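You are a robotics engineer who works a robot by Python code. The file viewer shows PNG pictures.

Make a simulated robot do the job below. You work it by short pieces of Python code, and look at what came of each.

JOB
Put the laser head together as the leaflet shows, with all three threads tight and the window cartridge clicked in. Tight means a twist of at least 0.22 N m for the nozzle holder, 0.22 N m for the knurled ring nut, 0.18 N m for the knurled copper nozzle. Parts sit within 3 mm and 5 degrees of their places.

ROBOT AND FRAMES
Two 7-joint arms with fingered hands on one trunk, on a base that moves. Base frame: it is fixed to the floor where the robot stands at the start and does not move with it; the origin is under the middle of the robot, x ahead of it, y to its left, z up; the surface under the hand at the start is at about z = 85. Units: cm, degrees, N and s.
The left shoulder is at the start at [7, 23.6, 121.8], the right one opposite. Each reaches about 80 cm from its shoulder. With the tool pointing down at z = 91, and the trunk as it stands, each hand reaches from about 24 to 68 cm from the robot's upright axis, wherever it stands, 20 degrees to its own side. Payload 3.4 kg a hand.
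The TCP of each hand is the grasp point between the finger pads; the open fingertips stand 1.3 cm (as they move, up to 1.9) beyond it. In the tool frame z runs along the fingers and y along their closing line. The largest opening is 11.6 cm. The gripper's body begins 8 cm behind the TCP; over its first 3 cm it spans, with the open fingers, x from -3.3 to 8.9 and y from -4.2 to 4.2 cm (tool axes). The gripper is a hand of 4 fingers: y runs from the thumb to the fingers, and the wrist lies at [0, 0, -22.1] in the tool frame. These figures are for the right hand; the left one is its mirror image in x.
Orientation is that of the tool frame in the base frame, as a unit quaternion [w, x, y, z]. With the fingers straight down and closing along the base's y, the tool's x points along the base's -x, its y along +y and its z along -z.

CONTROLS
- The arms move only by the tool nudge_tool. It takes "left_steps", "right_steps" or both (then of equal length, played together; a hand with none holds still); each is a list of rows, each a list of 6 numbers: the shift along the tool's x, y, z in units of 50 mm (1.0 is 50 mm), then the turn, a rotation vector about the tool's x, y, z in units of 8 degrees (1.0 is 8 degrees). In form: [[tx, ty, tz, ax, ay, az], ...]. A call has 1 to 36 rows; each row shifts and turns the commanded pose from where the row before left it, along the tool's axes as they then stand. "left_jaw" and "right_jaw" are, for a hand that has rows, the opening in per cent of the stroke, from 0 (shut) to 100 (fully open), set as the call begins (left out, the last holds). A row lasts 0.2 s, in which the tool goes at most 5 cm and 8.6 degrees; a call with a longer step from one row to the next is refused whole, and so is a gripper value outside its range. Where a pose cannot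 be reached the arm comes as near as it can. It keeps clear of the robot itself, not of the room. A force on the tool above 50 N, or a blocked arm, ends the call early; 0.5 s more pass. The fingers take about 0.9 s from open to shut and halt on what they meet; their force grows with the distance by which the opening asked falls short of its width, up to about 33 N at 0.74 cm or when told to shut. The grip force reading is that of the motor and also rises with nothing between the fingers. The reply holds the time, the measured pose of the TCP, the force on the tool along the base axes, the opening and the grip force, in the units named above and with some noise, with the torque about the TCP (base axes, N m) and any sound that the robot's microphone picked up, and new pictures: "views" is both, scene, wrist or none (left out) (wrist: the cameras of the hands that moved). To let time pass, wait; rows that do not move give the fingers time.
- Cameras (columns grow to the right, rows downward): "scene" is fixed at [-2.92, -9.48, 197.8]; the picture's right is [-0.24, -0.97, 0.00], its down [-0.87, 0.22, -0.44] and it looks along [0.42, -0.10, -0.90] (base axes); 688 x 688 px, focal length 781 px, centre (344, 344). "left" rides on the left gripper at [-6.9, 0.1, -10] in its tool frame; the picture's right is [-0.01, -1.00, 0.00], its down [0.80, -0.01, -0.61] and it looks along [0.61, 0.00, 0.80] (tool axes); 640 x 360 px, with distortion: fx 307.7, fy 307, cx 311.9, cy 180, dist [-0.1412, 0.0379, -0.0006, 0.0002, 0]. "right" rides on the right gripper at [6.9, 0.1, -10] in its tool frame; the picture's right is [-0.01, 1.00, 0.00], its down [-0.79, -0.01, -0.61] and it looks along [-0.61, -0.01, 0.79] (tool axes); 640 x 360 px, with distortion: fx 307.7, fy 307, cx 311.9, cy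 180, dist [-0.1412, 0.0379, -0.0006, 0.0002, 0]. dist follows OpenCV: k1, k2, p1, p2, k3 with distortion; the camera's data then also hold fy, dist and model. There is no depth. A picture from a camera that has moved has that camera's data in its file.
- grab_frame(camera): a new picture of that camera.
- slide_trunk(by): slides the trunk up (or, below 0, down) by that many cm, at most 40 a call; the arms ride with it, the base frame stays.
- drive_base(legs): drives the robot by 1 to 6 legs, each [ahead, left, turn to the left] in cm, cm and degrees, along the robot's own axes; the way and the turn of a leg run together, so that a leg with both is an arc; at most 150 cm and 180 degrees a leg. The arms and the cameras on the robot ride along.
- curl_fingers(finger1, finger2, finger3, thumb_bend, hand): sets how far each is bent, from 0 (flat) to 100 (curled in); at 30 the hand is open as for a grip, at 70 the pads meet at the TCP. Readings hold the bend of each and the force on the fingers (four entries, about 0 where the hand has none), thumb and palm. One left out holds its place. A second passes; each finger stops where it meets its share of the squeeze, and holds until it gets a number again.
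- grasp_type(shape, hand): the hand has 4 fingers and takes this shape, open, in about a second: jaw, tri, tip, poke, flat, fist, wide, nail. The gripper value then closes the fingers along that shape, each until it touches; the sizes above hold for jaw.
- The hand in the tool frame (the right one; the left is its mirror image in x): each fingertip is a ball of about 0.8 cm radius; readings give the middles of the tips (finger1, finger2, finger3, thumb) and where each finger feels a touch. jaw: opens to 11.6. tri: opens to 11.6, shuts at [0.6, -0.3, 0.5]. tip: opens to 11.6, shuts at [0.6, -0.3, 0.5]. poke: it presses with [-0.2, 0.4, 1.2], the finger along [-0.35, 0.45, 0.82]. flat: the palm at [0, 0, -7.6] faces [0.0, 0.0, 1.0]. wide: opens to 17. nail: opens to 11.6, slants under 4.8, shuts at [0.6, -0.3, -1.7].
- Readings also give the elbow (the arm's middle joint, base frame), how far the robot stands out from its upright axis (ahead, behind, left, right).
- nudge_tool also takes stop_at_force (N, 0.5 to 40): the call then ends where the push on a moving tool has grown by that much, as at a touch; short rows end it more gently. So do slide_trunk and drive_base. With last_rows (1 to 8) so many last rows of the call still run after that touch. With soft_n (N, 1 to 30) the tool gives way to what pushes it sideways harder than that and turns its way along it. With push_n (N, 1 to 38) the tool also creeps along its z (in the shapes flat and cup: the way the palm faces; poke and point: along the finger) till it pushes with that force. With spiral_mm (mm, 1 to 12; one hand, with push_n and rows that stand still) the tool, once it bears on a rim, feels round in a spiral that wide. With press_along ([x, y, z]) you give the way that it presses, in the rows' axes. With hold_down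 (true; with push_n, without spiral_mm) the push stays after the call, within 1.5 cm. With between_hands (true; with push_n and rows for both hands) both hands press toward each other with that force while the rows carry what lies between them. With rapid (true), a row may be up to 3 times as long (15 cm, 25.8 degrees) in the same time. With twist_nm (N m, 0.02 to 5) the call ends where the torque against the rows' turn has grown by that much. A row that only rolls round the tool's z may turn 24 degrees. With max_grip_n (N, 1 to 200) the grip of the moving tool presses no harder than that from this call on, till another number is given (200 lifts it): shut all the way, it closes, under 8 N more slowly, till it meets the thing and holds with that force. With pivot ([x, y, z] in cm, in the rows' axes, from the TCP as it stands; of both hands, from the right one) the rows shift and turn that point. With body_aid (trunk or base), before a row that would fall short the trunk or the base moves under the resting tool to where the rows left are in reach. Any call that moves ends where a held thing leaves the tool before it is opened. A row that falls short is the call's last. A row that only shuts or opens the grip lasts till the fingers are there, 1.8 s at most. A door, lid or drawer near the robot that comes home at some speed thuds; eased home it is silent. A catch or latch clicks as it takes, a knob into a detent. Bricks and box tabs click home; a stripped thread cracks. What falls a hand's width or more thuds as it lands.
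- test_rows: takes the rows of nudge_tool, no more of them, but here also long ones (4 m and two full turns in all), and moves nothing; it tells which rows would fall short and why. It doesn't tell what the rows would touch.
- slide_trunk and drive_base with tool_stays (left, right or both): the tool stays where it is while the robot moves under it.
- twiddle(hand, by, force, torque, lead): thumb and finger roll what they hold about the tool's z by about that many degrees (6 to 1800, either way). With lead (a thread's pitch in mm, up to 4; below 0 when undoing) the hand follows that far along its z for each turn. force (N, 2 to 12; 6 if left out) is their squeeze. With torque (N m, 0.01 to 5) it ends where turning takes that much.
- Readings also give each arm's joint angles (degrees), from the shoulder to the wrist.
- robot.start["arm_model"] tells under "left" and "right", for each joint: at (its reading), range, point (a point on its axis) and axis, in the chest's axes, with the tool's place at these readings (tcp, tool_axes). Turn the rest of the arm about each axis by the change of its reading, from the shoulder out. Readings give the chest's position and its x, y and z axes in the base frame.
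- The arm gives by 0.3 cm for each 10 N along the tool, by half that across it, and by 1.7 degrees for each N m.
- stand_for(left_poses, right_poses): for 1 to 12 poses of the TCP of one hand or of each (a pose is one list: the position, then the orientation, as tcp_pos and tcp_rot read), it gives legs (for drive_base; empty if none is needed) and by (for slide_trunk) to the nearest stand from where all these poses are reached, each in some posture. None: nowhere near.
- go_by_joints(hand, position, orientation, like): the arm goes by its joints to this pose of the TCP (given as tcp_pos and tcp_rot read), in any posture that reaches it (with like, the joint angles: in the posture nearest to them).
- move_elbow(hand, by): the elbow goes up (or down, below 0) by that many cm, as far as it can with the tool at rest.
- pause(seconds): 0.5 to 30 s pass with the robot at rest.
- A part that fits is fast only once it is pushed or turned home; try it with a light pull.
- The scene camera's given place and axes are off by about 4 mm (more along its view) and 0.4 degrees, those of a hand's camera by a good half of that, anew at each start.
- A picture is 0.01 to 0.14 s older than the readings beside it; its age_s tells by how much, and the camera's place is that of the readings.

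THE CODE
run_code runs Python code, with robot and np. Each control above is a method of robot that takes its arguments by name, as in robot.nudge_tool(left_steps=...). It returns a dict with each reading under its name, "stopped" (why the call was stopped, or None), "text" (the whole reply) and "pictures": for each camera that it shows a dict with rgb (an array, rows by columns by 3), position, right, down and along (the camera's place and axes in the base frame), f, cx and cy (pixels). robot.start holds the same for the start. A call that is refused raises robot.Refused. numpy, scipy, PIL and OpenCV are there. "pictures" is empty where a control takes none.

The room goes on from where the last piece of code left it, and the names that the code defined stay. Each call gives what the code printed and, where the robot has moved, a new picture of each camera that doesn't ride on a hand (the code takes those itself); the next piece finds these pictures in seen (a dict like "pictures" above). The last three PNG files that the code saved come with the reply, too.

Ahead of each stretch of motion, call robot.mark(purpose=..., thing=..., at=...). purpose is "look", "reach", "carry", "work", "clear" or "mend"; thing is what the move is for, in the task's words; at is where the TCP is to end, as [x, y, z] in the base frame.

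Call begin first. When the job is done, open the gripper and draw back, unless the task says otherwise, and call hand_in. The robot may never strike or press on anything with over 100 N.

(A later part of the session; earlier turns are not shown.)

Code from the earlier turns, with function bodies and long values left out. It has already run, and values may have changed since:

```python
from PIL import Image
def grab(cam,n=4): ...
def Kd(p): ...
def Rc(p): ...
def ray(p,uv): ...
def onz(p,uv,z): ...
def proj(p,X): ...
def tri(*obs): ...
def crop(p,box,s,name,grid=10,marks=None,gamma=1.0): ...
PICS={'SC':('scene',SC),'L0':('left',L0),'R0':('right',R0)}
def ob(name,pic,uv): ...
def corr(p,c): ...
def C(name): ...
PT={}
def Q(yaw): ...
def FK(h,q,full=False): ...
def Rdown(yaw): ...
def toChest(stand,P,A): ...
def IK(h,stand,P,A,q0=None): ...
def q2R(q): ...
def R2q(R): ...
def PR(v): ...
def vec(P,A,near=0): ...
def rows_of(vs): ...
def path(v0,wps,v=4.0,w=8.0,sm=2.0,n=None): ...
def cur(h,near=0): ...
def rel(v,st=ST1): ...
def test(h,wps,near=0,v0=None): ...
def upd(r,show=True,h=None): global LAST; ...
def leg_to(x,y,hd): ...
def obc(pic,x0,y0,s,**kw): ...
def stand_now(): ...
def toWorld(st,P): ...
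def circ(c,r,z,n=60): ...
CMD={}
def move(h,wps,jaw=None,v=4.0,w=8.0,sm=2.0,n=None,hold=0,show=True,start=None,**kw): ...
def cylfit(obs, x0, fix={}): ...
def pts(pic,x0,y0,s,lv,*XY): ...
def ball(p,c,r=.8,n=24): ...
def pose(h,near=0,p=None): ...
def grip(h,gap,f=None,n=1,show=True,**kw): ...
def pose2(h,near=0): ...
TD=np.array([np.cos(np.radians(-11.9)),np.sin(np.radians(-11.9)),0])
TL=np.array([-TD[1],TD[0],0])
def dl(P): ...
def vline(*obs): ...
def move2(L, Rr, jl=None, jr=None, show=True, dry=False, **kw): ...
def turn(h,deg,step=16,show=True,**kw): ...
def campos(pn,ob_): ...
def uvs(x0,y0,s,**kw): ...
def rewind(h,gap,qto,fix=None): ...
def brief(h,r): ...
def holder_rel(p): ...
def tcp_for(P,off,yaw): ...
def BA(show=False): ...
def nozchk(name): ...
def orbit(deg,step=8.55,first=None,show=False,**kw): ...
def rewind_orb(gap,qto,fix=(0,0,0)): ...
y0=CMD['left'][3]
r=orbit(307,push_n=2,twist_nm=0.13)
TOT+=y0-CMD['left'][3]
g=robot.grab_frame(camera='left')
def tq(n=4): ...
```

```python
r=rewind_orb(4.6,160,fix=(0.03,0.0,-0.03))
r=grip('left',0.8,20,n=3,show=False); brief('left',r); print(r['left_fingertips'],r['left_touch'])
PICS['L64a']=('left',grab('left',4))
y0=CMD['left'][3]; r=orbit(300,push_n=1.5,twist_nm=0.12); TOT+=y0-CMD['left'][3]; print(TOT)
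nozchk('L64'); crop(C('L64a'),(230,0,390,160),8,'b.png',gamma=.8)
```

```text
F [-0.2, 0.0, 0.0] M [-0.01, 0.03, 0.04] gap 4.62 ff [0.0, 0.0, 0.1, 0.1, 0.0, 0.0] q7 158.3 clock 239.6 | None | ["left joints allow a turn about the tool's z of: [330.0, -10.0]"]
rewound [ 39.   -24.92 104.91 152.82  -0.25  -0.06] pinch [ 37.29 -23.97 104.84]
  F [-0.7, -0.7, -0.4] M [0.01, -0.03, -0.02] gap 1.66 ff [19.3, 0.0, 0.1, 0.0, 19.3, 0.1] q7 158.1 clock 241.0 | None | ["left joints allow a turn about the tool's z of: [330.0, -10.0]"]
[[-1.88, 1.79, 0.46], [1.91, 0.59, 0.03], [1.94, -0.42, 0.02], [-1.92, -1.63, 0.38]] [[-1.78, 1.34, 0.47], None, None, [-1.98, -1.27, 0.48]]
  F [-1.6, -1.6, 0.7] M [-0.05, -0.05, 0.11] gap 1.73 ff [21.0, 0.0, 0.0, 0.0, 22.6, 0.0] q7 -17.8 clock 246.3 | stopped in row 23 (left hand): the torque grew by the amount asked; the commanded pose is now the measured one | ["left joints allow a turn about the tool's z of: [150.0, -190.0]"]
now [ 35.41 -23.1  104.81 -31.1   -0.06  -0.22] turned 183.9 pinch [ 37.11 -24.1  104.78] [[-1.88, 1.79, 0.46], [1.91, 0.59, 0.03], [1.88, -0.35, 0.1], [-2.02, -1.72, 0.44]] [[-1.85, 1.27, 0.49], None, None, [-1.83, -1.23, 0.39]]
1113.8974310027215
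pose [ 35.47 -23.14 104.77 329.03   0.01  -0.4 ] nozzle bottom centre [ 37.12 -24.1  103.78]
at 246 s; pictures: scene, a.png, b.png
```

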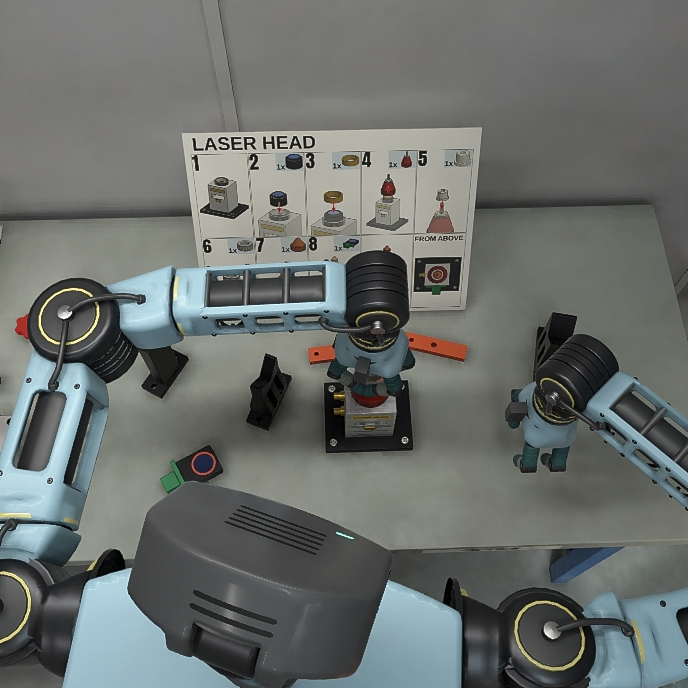

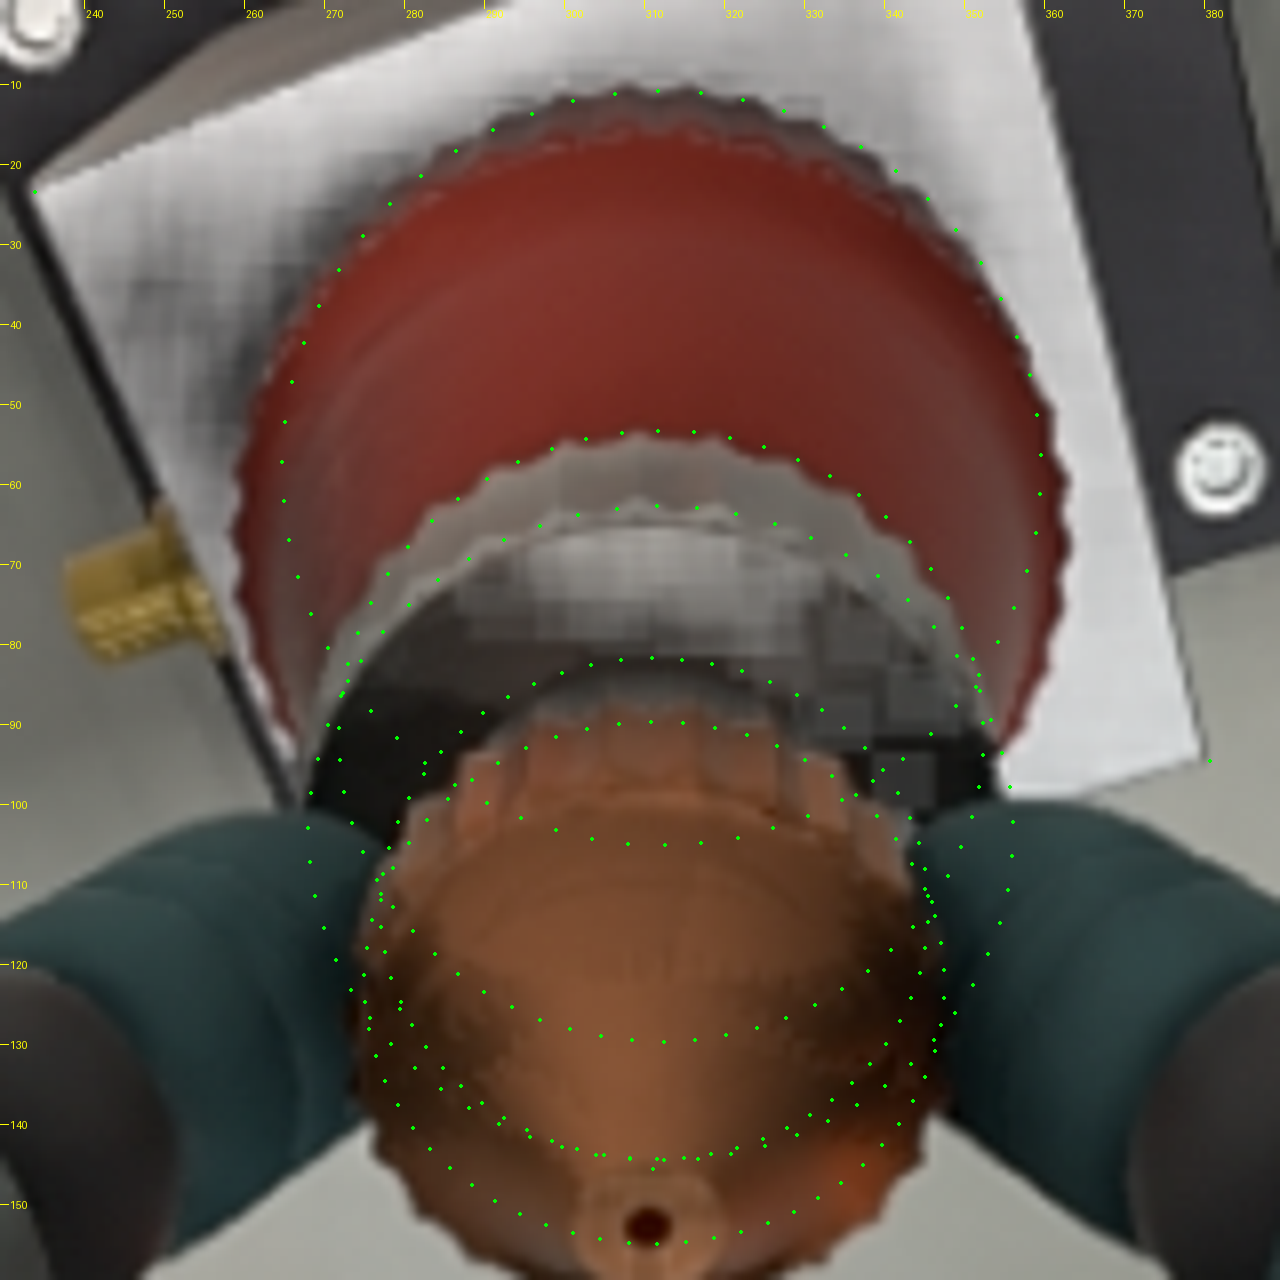

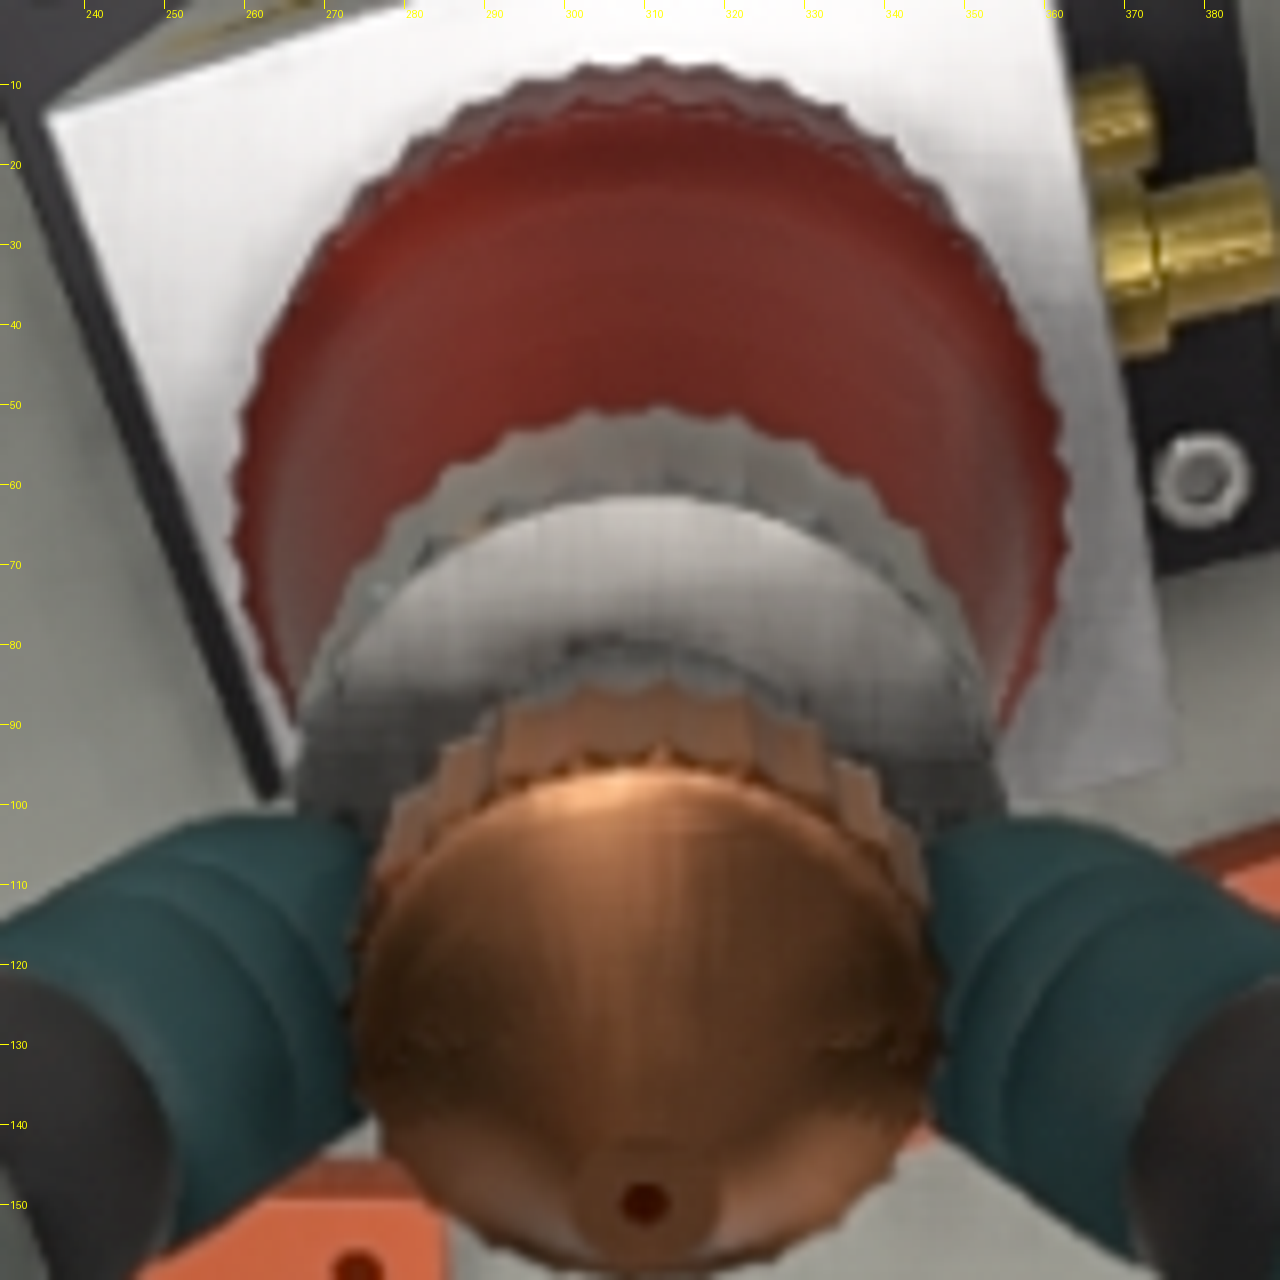

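```python
def nt(r):
    F=np.array(r.get('left_mean force',r['left_ft_force'])); P,A=PR(cur('left')); rr=A@np.array([-1.85,0,0])/100
    print('nozzle torque ~',round(r['left_moment'][2]-np.cross(rr,F)[2],3))
PIV=[-1.84,0.02,0]
y0=CMD['left'][3]; r=orbit(16,step=3.2); TOT+=y0-CMD['left'][3]; print(TOT); nt(r); tq(2)
PICS['L65']=('left',grab('left',4)); crop(C('L65'),(230,20,390,180),8,'a.png',gamma=.8)
```

```text
F [-1.1, 1.5, 1.0] M [-0.01, -0.03, 0.31] gap 1.73 ff [23.7, 0.0, 0.0, 0.0, 23.7, 0.0] q7 -33.9 clock 247.9 | None | ["left joints allow a turn about the tool's z of: [130.0, -210.0]"]
now [ 35.7  -22.62 104.76 -46.77   0.01  -0.26] turned 15.7 pinch [ 36.95 -24.06 104.81] [[-1.88, 1.79, 0.46], [1.91, 0.59, 0.03], [1.88, -0.35, 0.1], [-2.02, -1.72, 0.44]] [[-1.85, 1.38, 0.54], None, None, [-1.93, -1.17, 0.46]]
1129.5672655164174
nozzle torque ~ 0.306
M [-0.01 -0.01  0.29] F [-0.45  0.88  1.68] nozzle torque 0.285 [0.29, 0.29]
at 249 s; pictures: scene, a.png
```

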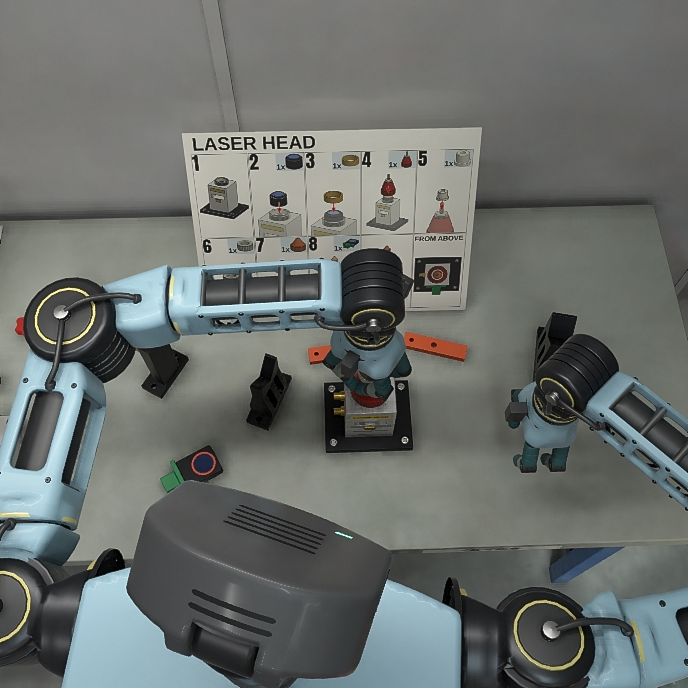

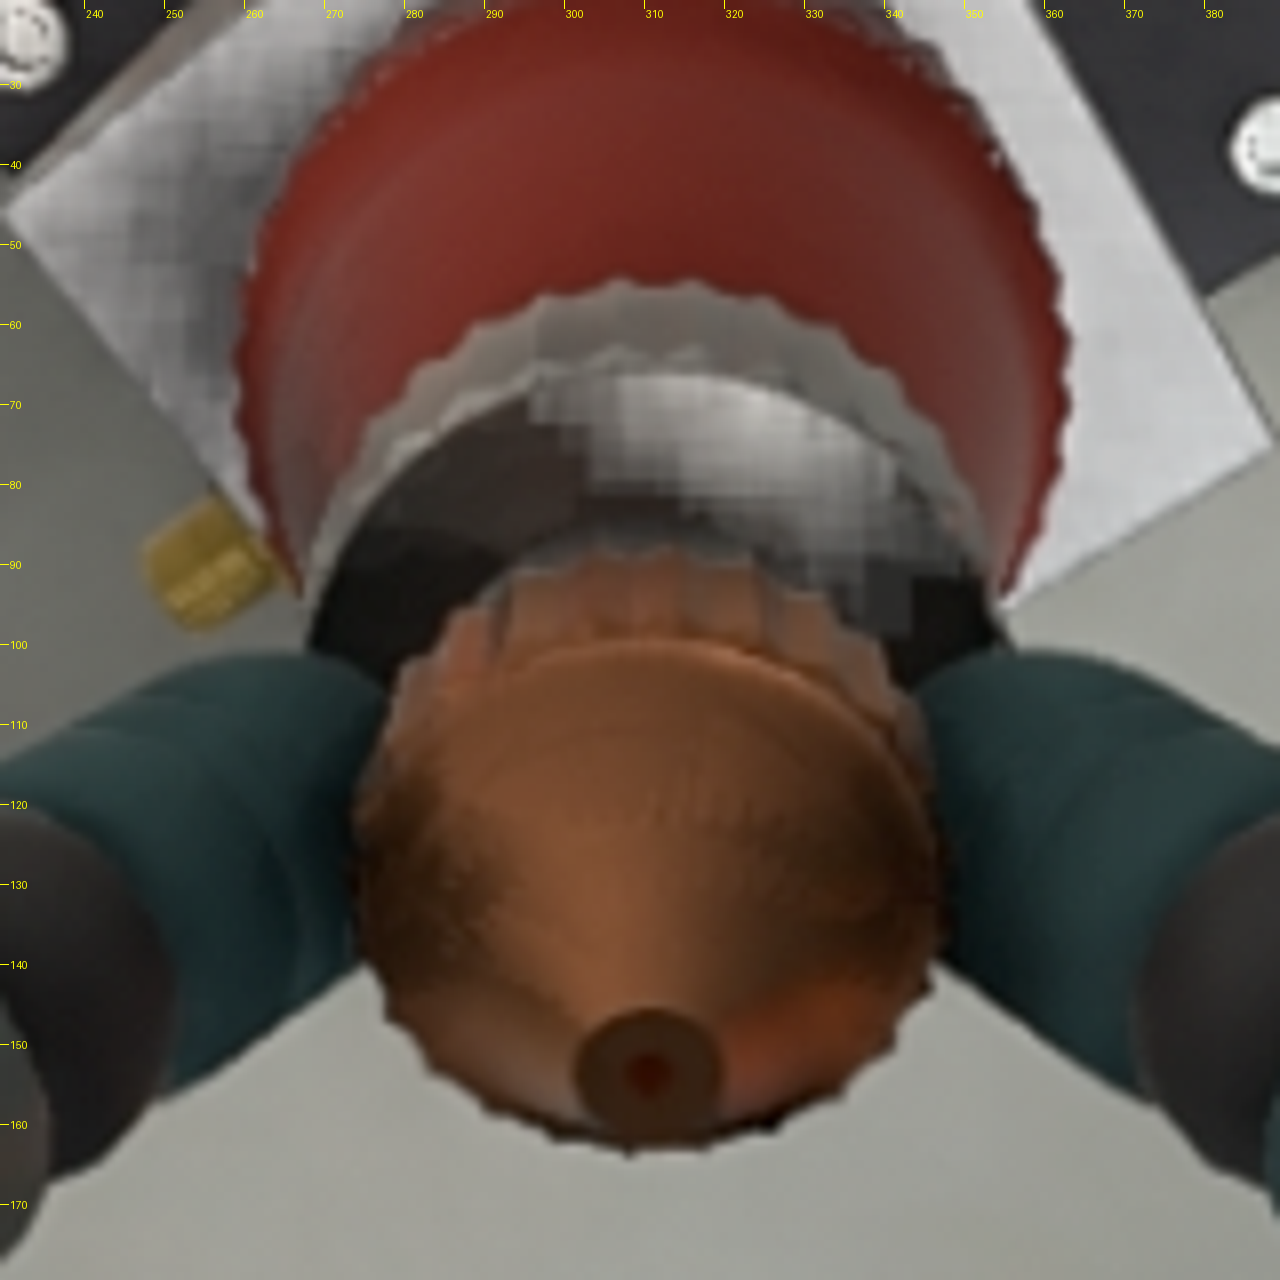

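```python
print([ (k,v[0]) for k,v in PICS.items()])
W=np.array([35.3,1.4,86.2]); SL=np.array([33.65,-23.35,91.5])
for k,(c,p) in PICS.items():
    if c=='scene': continue
    P=C(k)
    for nm,X in (('cart',W),('slot',SL)):
        d=(X-P['position'])@np.array(P['along'])
        uv=proj(P,X)[0]
        if d>0 and 0<uv[0]<640 and -10<uv[1]<360 and abs(np.dot((X-P['position'])/np.linalg.norm(X-P['position']),P['along']))>0.6:
            print(k,nm,np.round(uv),round(float(np.linalg.norm(X-P['position'])),1),np.round(P['position'],1))
PICS['S65']=('scene',grab('scene',8))
crop(C('S65'),(150,435,235,500),14,'a.png',gamma=.8)
crop(C('S53'),(335,400,410,450),16,'b.png',gamma=.8)
```

```text
[('SC', 'scene'), ('L0', 'left'), ('R0', 'right'), ('L1', 'left'), ('R1', 'right'), ('L2', 'left'), ('R2', 'right'), ('R3', 'right'), ('L3', 'left'), ('R4', 'right'), ('R5', 'right'), ('R6', 'right'), ('L6', 'left'), ('R7', 'right'), ('L7', 'left'), ('R8', 'right'), ('L8', 'left'), ('R9', 'right'), ('L9', 'left'), ('S9', 'scene'), ('R10', 'right'), ('R11', 'right'), ('L11', 'left'), ('R12', 'right'), ('L12', 'left'), ('S12', 'scene'), ('R13', 'right'), ('L13', 'left'), ('S13', 'scene'), ('R14', 'right'), ('R15', 'right'), ('R16', 'right'), ('L16', 'left'), ('S16', 'scene'), ('L17', 'left'), ('L18', 'left'), ('L19', 'left'), ('L20', 'left'), ('S20', 'scene'), ('L21', 'left'), ('S21', 'scene'), ('L22', 'left'), ('S22', 'scene'), ('L23', 'left'), ('L24', 'left'), ('L25', 'left'), ('L26', 'left'), ('L27', 'left'), ('L28', 'left'), ('L29', 'left'), ('L30', 'left'), ('L31', 'left'), ('S31', 'scene'), ('L32', 'left'), ('L33', 'left'), ('L34', 'left'), ('L35', 'left'), ('L36', 'left'), ('L37', 'left'), ('S37', 'scene'), ('L38', 'left'), ('L39', 'left'), ('L40', 'left'), ('R40', 'right'), ('S40',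 'scene'), ('R41', 'right'), ('R42', 'right'), ('R43', 'right'), ('R44', 'right'), ('R45', 'right'), ('R46', 'right'), ('R47', 'right'), ('R48', 'right'), ('R49', 'right'), ('R50', 'right'), ('R51', 'right'), ('L52', 'left'), ('R52', 'right'), ('S52', 'scene'), ('L53', 'left'), ('S53', 'scene'), ('L54', 'left'), ('L55', 'left'), ('L56', 'left'), ('R56', 'right'), ('S56', 'scene'), ('L57', 'left'), ('L58', 'left'), ('L59', 'left'), ('L60', 'left'), ('L61', 'left'), ('L62', 'left'), ('L63a', 'left'), ('L63', 'left'), ('L64a', 'left'), ('L64', 'left'), ('L65', 'left')]
L0 cart [297.  88.] 51.8 [ 53.6  -0.9 134.6]
L0 slot [454. 114.] 52.5 [ 53.6  -0.9 134.6]
R0 slot [508.   7.] 44.9 [ 29.8 -46.4 129.8]
L1 cart [289.  94.] 52.4 [ 54.7  -2.9 134.7]
L1 slot [446. 115.] 52.2 [ 54.7  -2.9 134.7]
R1 slot [519.   4.] 45.6 [ 29.4 -47.6 129.9]
L2 cart [244.  81.] 52.3 [ 52.4  -9.3 134.5]
L2 slot [403. 106.] 48.9 [ 52.4  -9.3 134.5]
R2 slot [568.  20.] 49.8 [ 28.8 -54.7 129.9]
R3 cart [402. 299.] 50.8 [ 30.3 -42.6 111.1]
R3 slot [368. 214.] 27.7 [ 30.3 -42.6 111.1]
L3 cart [244.  82.] 52.5 [ 52.5  -9.4 134.6]
L3 slot [403. 106.] 49.1 [ 52.5  -9.4 134.6]
R6 cart [411. 249.] 40.0 [ 34.2 -30.4 110.5]
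R6 slot [367.  73.] 20.3 [ 34.2 -30.4 110.5]
L6 cart [244.  82.] 52.5 [ 52.5  -9.4 134.6]
L6 slot [403. 106.] 49.1 [ 52.5  -9.4 134.6]
R7 cart [414. 255.] 39.2 [ 34.3 -30.2 109.3]
R7 slot [371.  76.] 19.1 [ 34.3 -30.2 109.3]
L7 cart [244.  82.] 52.5 [ 52.5  -9.4 134.6]
L7 slot [403. 106.] 49.1 [ 52.5  -9.4 134.6]
R8 cart [416. 259.] 38.8 [ 34.4 -30.3 108.7]
R8 slot [374.  80.] 18.5 [ 34.4 -30.3 108.7]
L8 cart [244.  82.] 52.5 [ 52.5  -9.4 134.6]
L8 slot [403. 106.] 49.1 [ 52.5  -9.4 134.6]
L9 cart [244.  82.] 52.5 [ 52.5  -9.4 134.6]
L9 slot [403. 106.] 49.1 [ 52.5  -9.4 134.6]
R11 cart [412. 248.] 40.0 [ 34.5 -30.3 110.4]
R11 slot [371.  70.] 20.2 [ 34.5 -30.3 110.4]
L11 cart [244.  82.] 52.5 [ 52.5  -9.3 134.6]
L11 slot [403. 106.] 49.1 [ 52.5  -9.3 134.6]
R12 cart [413. 254.] 39.5 [ 34.4 -30.4 109.6]
R12 slot [372.  76.] 19.5 [ 34.4 -30.4 109.6]
L12 cart [244.  82.] 52.5 [ 52.5  -9.4 134.6]
L12 slot [403. 106.] 49.1 [ 52.5  -9.4 134.6]
L13 cart [244.  82.] 52.5 [ 52.5  -9.4 134.6]
L13 slot [403. 106.] 49.1 [ 52.5  -9.4 134.6]
L20 slot [284.  37.] 20.9 [ 31.6 -19.2 111.9]
L21 slot [278.  48.] 17.4 [ 31.8 -19.3 108.3]
L22 slot [322.  40.] 17.1 [ 30.  -23.7 108.2]
L23 slot [279.  49.] 17.0 [ 31.7 -19.4 108. ]
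L24 slot [315.  40.] 16.6 [ 30.1 -22.9 107.7]
L25 slot [277.  50.] 17.3 [ 31.8 -19.2 108.2]
L26 slot [314.  43.] 16.8 [ 29.9 -22.7 107.9]
L27 slot [276.  47.] 17.0 [ 32.  -19.4 107.9]
L28 slot [270. 138.] 19.1 [ 42.8 -19.8 107.9]
L29 slot [272. 141.] 19.1 [ 43.2 -20.6 107.8]
L30 slot [287.  82.] 29.7 [ 43.6 -20.4 119.3]
L31 cart [203.   8.] 35.0 [ 46.4  -1.6 119.3]
L31 slot [331. 203.] 37.5 [ 46.4  -1.6 119.3]
L32 cart [203.   9.] 35.0 [ 46.4  -1.5 119.3]
L32 slot [331. 203.] 37.5 [ 46.4  -1.5 119.3]
L33 slot [550. 272.] 21.3 [ 30.8  -4.4 100.8]
L34 slot [618. 333.] 18.5 [30.2 -5.9 96.6]
L35 slot [611. 332.] 18.7 [30.3 -5.7 96.7]
L36 slot [612. 332.] 18.7 [30.3 -5.7 96.6]
L37 slot [273.  55.] 26.5 [ 40.  -19.8 116.9]
L38 slot [269.  60.] 25.1 [ 40.1 -19.7 115.5]
L39 slot [267.  66.] 23.5 [ 40.  -19.8 113.9]
R40 slot [283.  23.] 26.0 [ 33.1 -18.6 117. ]
R41 slot [278.  29.] 22.4 [ 33.2 -18.7 113.4]
R42 slot [310.  19.] 22.0 [ 30.5 -22.1 113.3]
R43 slot [280.  27.] 22.2 [ 32.6 -19.  113.2]
R44 slot [307.  18.] 21.6 [ 30.7 -22.  112.8]
R45 slot [280.  29.] 22.0 [ 32.6 -19.  113. ]
R46 slot [306.  17.] 21.6 [ 30.7 -22.  112.8]
R47 cart [ 56. 100.] 38.2 [ 43.9 -24.5 112.9]
R47 slot [305. 116.] 23.8 [ 43.9 -24.5 112.9]
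R48 cart [451. 213.] 40.9 [ 33.  -29.5 112.8]
R48 slot [360.  48.] 22.2 [ 33.  -29.5 112.8]
R49 cart [511. 171.] 39.8 [ 31.4 -27.9 112.8]
R49 slot [351.  36.] 21.9 [ 31.4 -27.9 112.8]
R50 cart [547. 132.] 38.8 [ 30.7 -26.6 112.7]
R50 slot [343.  28.] 21.7 [ 30.7 -26.6 112.7]
R51 cart [594.  57.] 37.5 [ 30.3 -24.6 112.8]
R51 slot [329.  20.] 21.6 [ 30.3 -24.6 112.8]
R52 cart [309. 354.] 56.3 [ 23.1 -49.4 107.1]
R52 slot [267. 308.] 32.1 [ 23.1 -49.4 107.1]
L56 slot [295.  -7.] 25.9 [ 32.2 -21.2 117.3]
R56 cart [310. 354.] 56.5 [ 23.1 -49.7 107. ]
R56 slot [268. 310.] 32.4 [ 23.1 -49.7 107. ]
L59 slot [280.  73.] 25.5 [ 41.4 -21.4 115.7]
L60 cart [551.  86.] 39.7 [ 32.  -25.2 115.5]
L60 slot [333.  -7.] 24.1 [ 32.  -25.2 115.5]
L62 cart [524. 131.] 40.1 [ 32.5 -26.3 115.1]
L62 slot [344.   1.] 23.8 [ 32.5 -26.3 115.1]
L63 cart [527. 128.] 39.9 [ 32.5 -26.3 114.8]
L63 slot [345.  -1.] 23.5 [ 32.5 -26.3 114.8]
L64 cart [133. 167.] 40.4 [ 41.5 -26.7 114.6]
L64 slot [326.  87.] 24.6 [ 41.5 -26.7 114.6]
L65 cart [181. 200.] 41.1 [ 40.5 -27.8 114.6]
L65 slot [336.  80.] 24.5 [ 40.5 -27.8 114.6]
at 249 s; pictures: a.png, b.png
```

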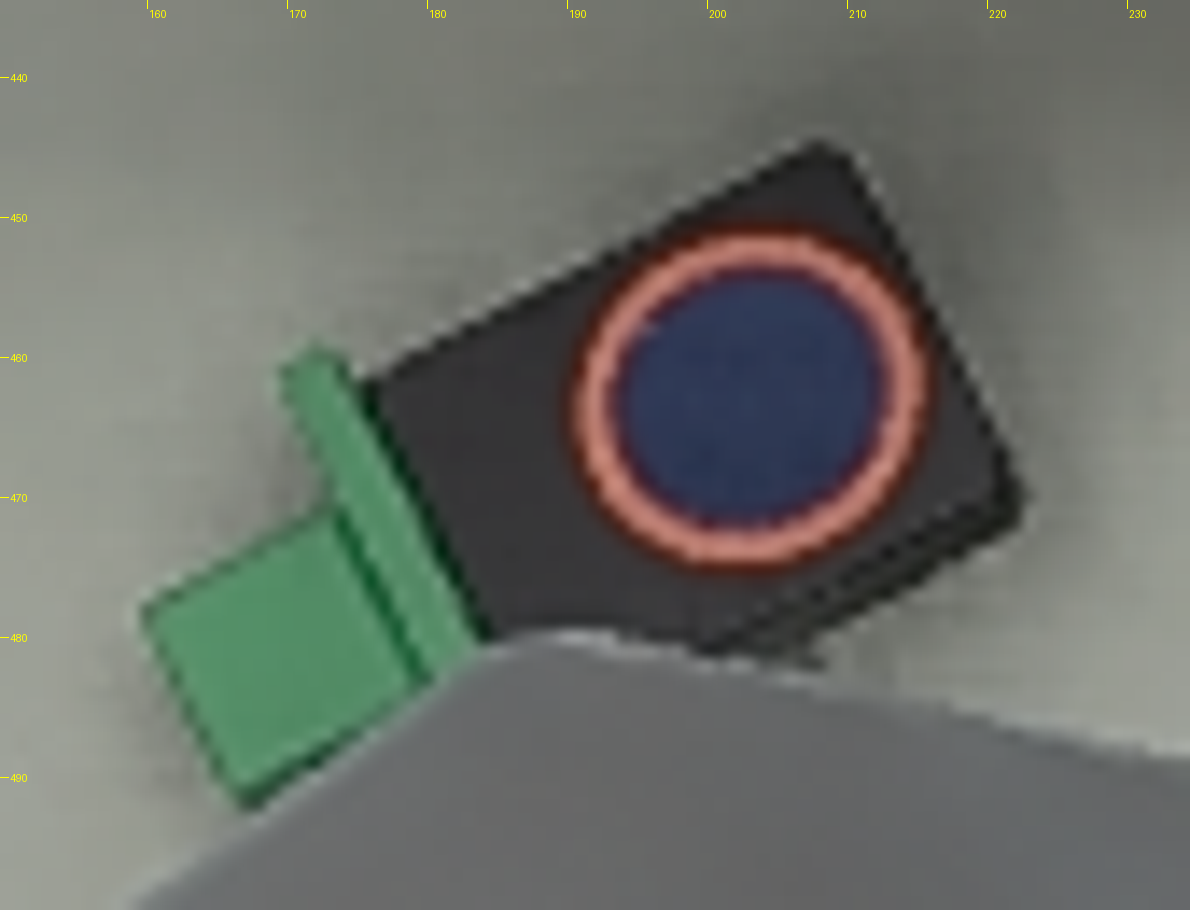

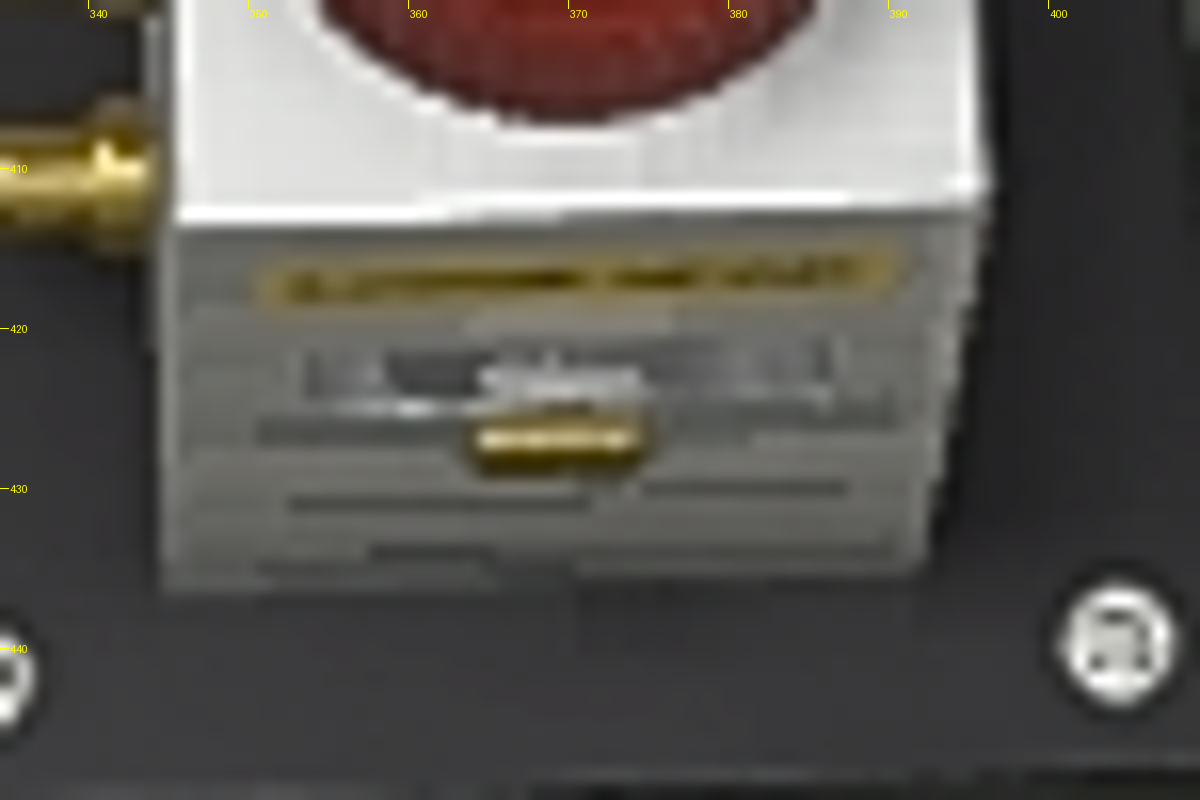

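```python
def sheet(items,name,cols=2):
    ims=[crop(C(k),b,s,None,gamma=g) for k,b,s,g in items]
    w=max(i.width for i in ims);h=max(i.height for i in ims); R=(len(ims)+cols-1)//cols
    S=Image.new('RGB',(w*cols,h*R))
    from PIL import ImageDraw
    for i,im in enumerate(ims):
        ImageDraw.Draw(im).text((im.width-40,im.height-14),items[i][0],fill=(0,255,255)); S.paste(im,((i%cols)*w,(i//cols)*h))
    S.save(name)
sheet([('L26',(240,0,390,90),8,.8),('L22',(245,0,395,90),8,.8)],'a.png',1)
sheet([('L33',(490,220,610,330),6,.8),('L36',(540,270,640,360),7,.8),('R3',(320,170,420,260),7,.8),('R56',(230,260,310,335),8,.8)],'b.png',2)
sheet([('L0',(260,55,330,115),10,.8),('L12',(205,50,275,110),10,.8),('L31',(160,0,250,60),8,.8),('L60',(515,55,595,115),9,.8)],'c.png',2)
```

```text
at 249 s; pictures: a.png, b.png, c.png
```

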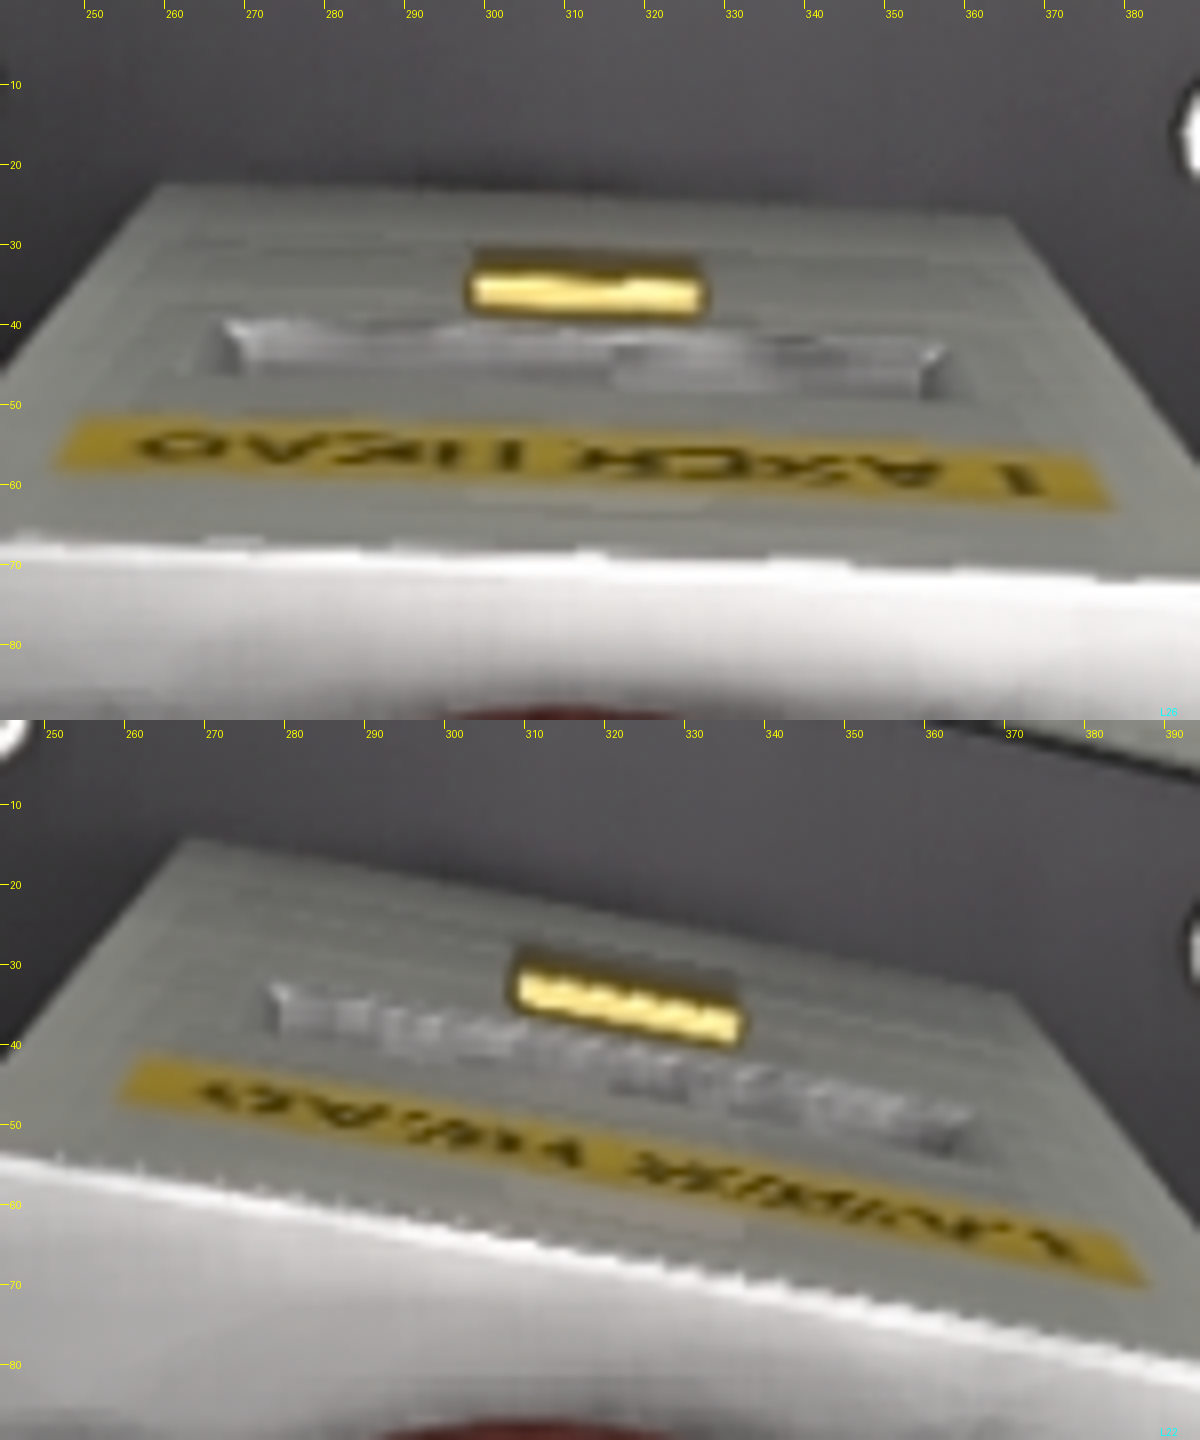

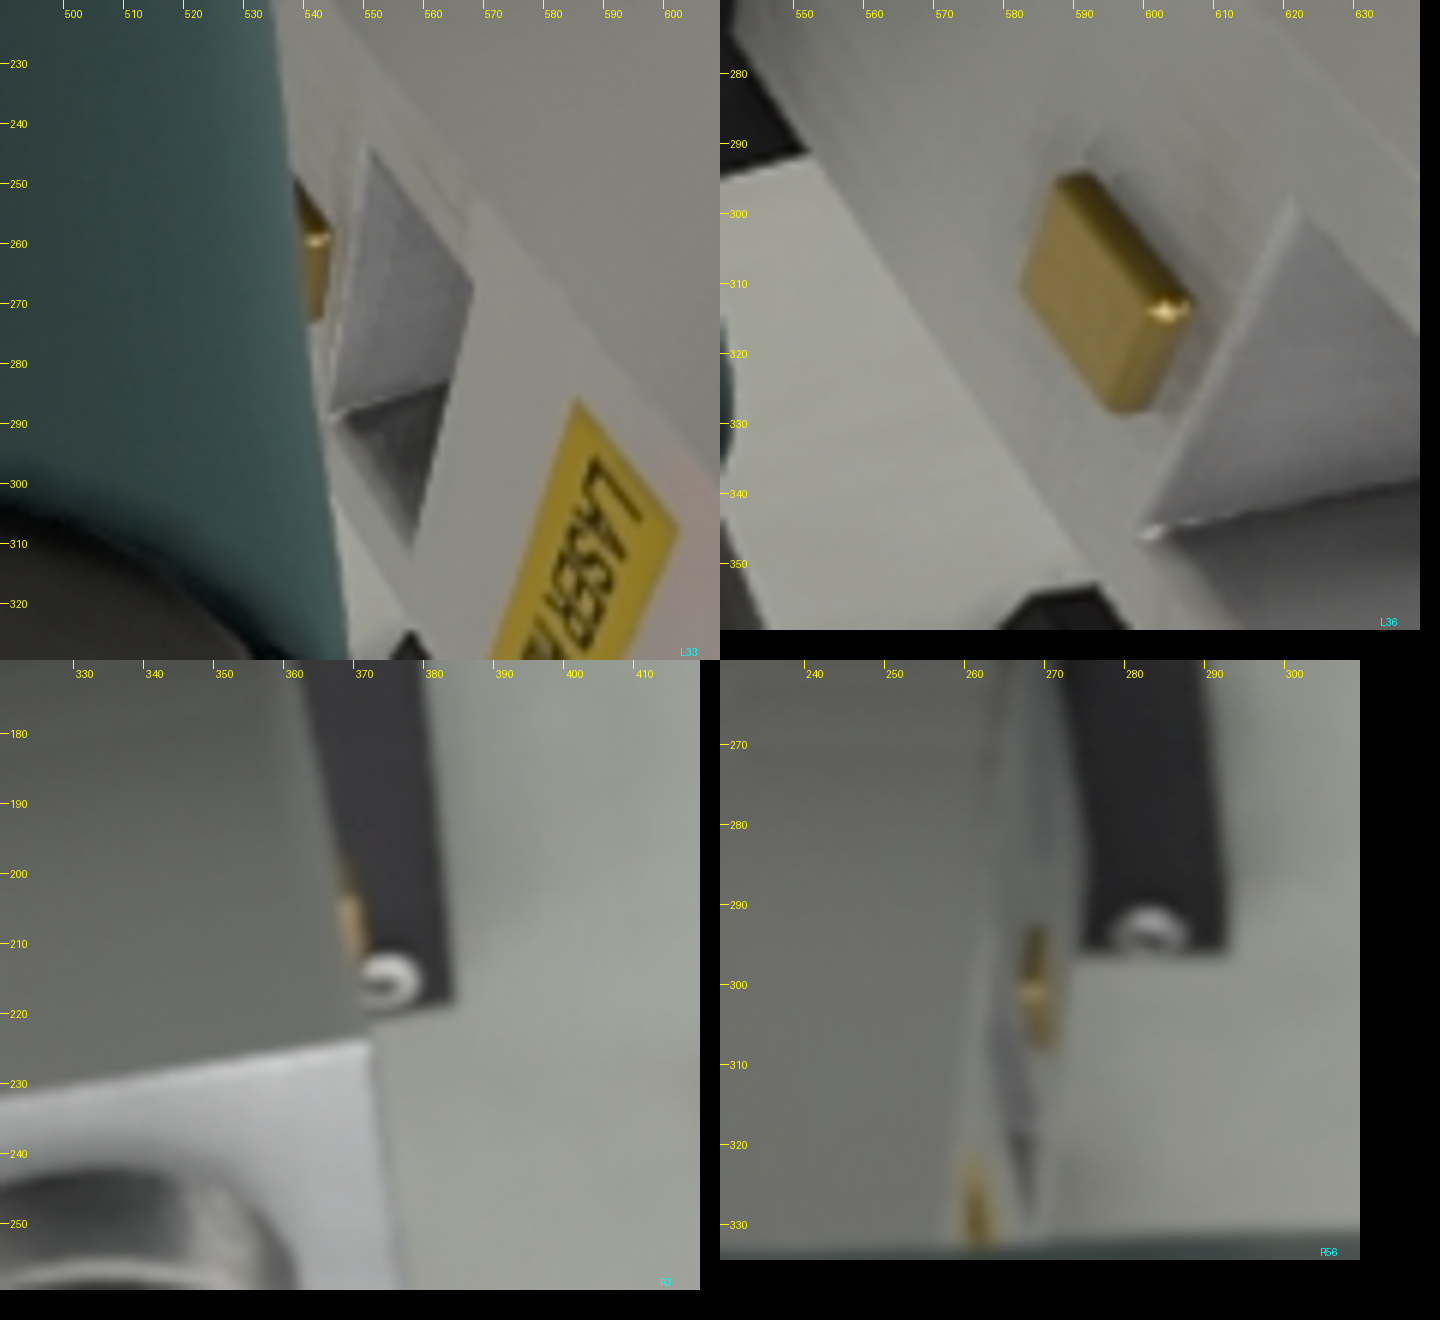

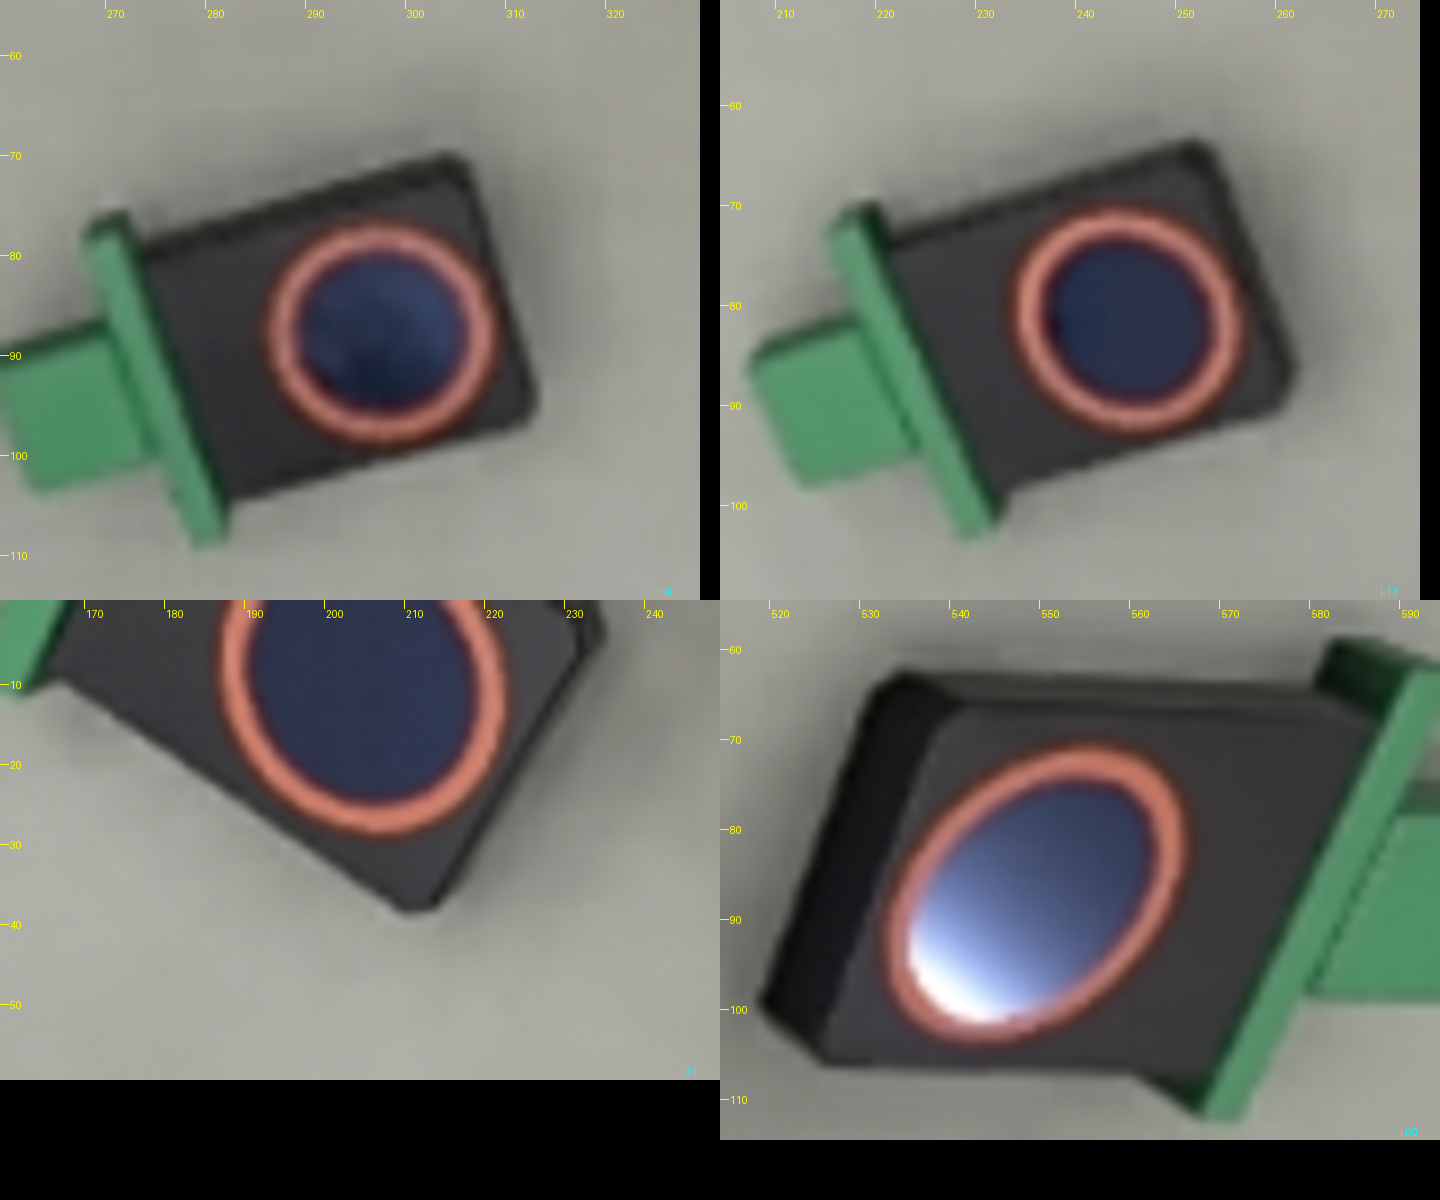

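```python
print({k:np.round(PT[k],2) for k in ('NL','NR','FL','FR')},TD,TL)
F0=(PT['NL']+PT['NR'])/2; TD3=np.r_[TD[:2],0]; TL3=np.r_[TL[:2],0]
e=PT['NL']-PT['NR']; print('face dir',np.degrees(np.arctan2(e[1],e[0]))-90, 'side dirs',[np.degrees(np.arctan2(*(PT[a]-PT[b])[[1,0]])) for a,b in(('FL','NL'),('FR','NR'))],'F0',F0)
def onface(pn,x0,y0,s,X,Y,dd=0):
    o,v=ray(C(pn),(x0+X/s-.5,y0+Y/s-.5)); t=((F0-o)@TD3+dd)/(v@TD3); Q=o+v*t; return np.round([(Q-F0)@TL3,Q[2]],2)
for XY in [(368,145),(474,285),(413,548),(330,420)]: print('L33',onface('L33',490,220,6,*XY))
for XY in [(573,200),(420,535)]: print('L36',onface('L36',540,270,7,*XY))
for XY in [(225,320),(945,345),(195,372),(960,398),(160,183),(1015,218)]: print('L26',onface('L26',240,0,8,*XY))
for XY in [(305,355),(835,340),(305,412),(835,400),(165,595),(922,575),(178,228),(990,200)]: print('S53',onface('S53',335,400,16,*XY))
crop(C('L33'),(470,130,640,360),6,'a.png',gamma=.8)
sheet([('L0',(250,60,325,115),12,.7),('L60',(510,50,630,125),10,.7)],'b.png',1)
sheet([('L62',(480,90,610,170),10,.7),('L65',(130,165,220,235),11,.7)],'c.png',1)
```

```text
{'NL': array([ 34.41, -19.98,  95.99]), 'NR': array([ 32.97, -26.76,  95.93]), 'FL': array([ 41.17, -21.38,  96.02]), 'FR': array([ 39.73, -28.19,  95.96])} [ 0.98 -0.21  0.  ] [0.21 0.98 0.  ]
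face dir -11.962647065759882 side dirs [np.float64(-11.741500789302691), np.float64(-11.944210207335413)] F0 [ 33.69 -23.37  95.96]
L33 [ 2.28 91.22]
L33 [ 2.3  92.74]
L33 [-2.4  92.74]
L33 [-2.46 91.26]
L36 [ 2.55 91.22]
L36 [-2.15 91.3 ]
L26 [-2.44 90.76]
L26 [ 2.37 90.72]
L26 [-2.45 92.2 ]
L26 [ 2.29 92.16]
L26 [-3.64 85.64]
L26 [ 3.58 85.79]
S53 [ 2.33 92.53]
S53 [-2.37 92.46]
S53 [ 2.3  91.05]
S53 [-2.46 90.9 ]
S53 [ 3.52 86.19]
S53 [-3.55 86.03]
S53 [ 3.48 95.8 ]
S53 [-3.52 95.83]
at 249 s; pictures: a.png, b.png, c.png
```

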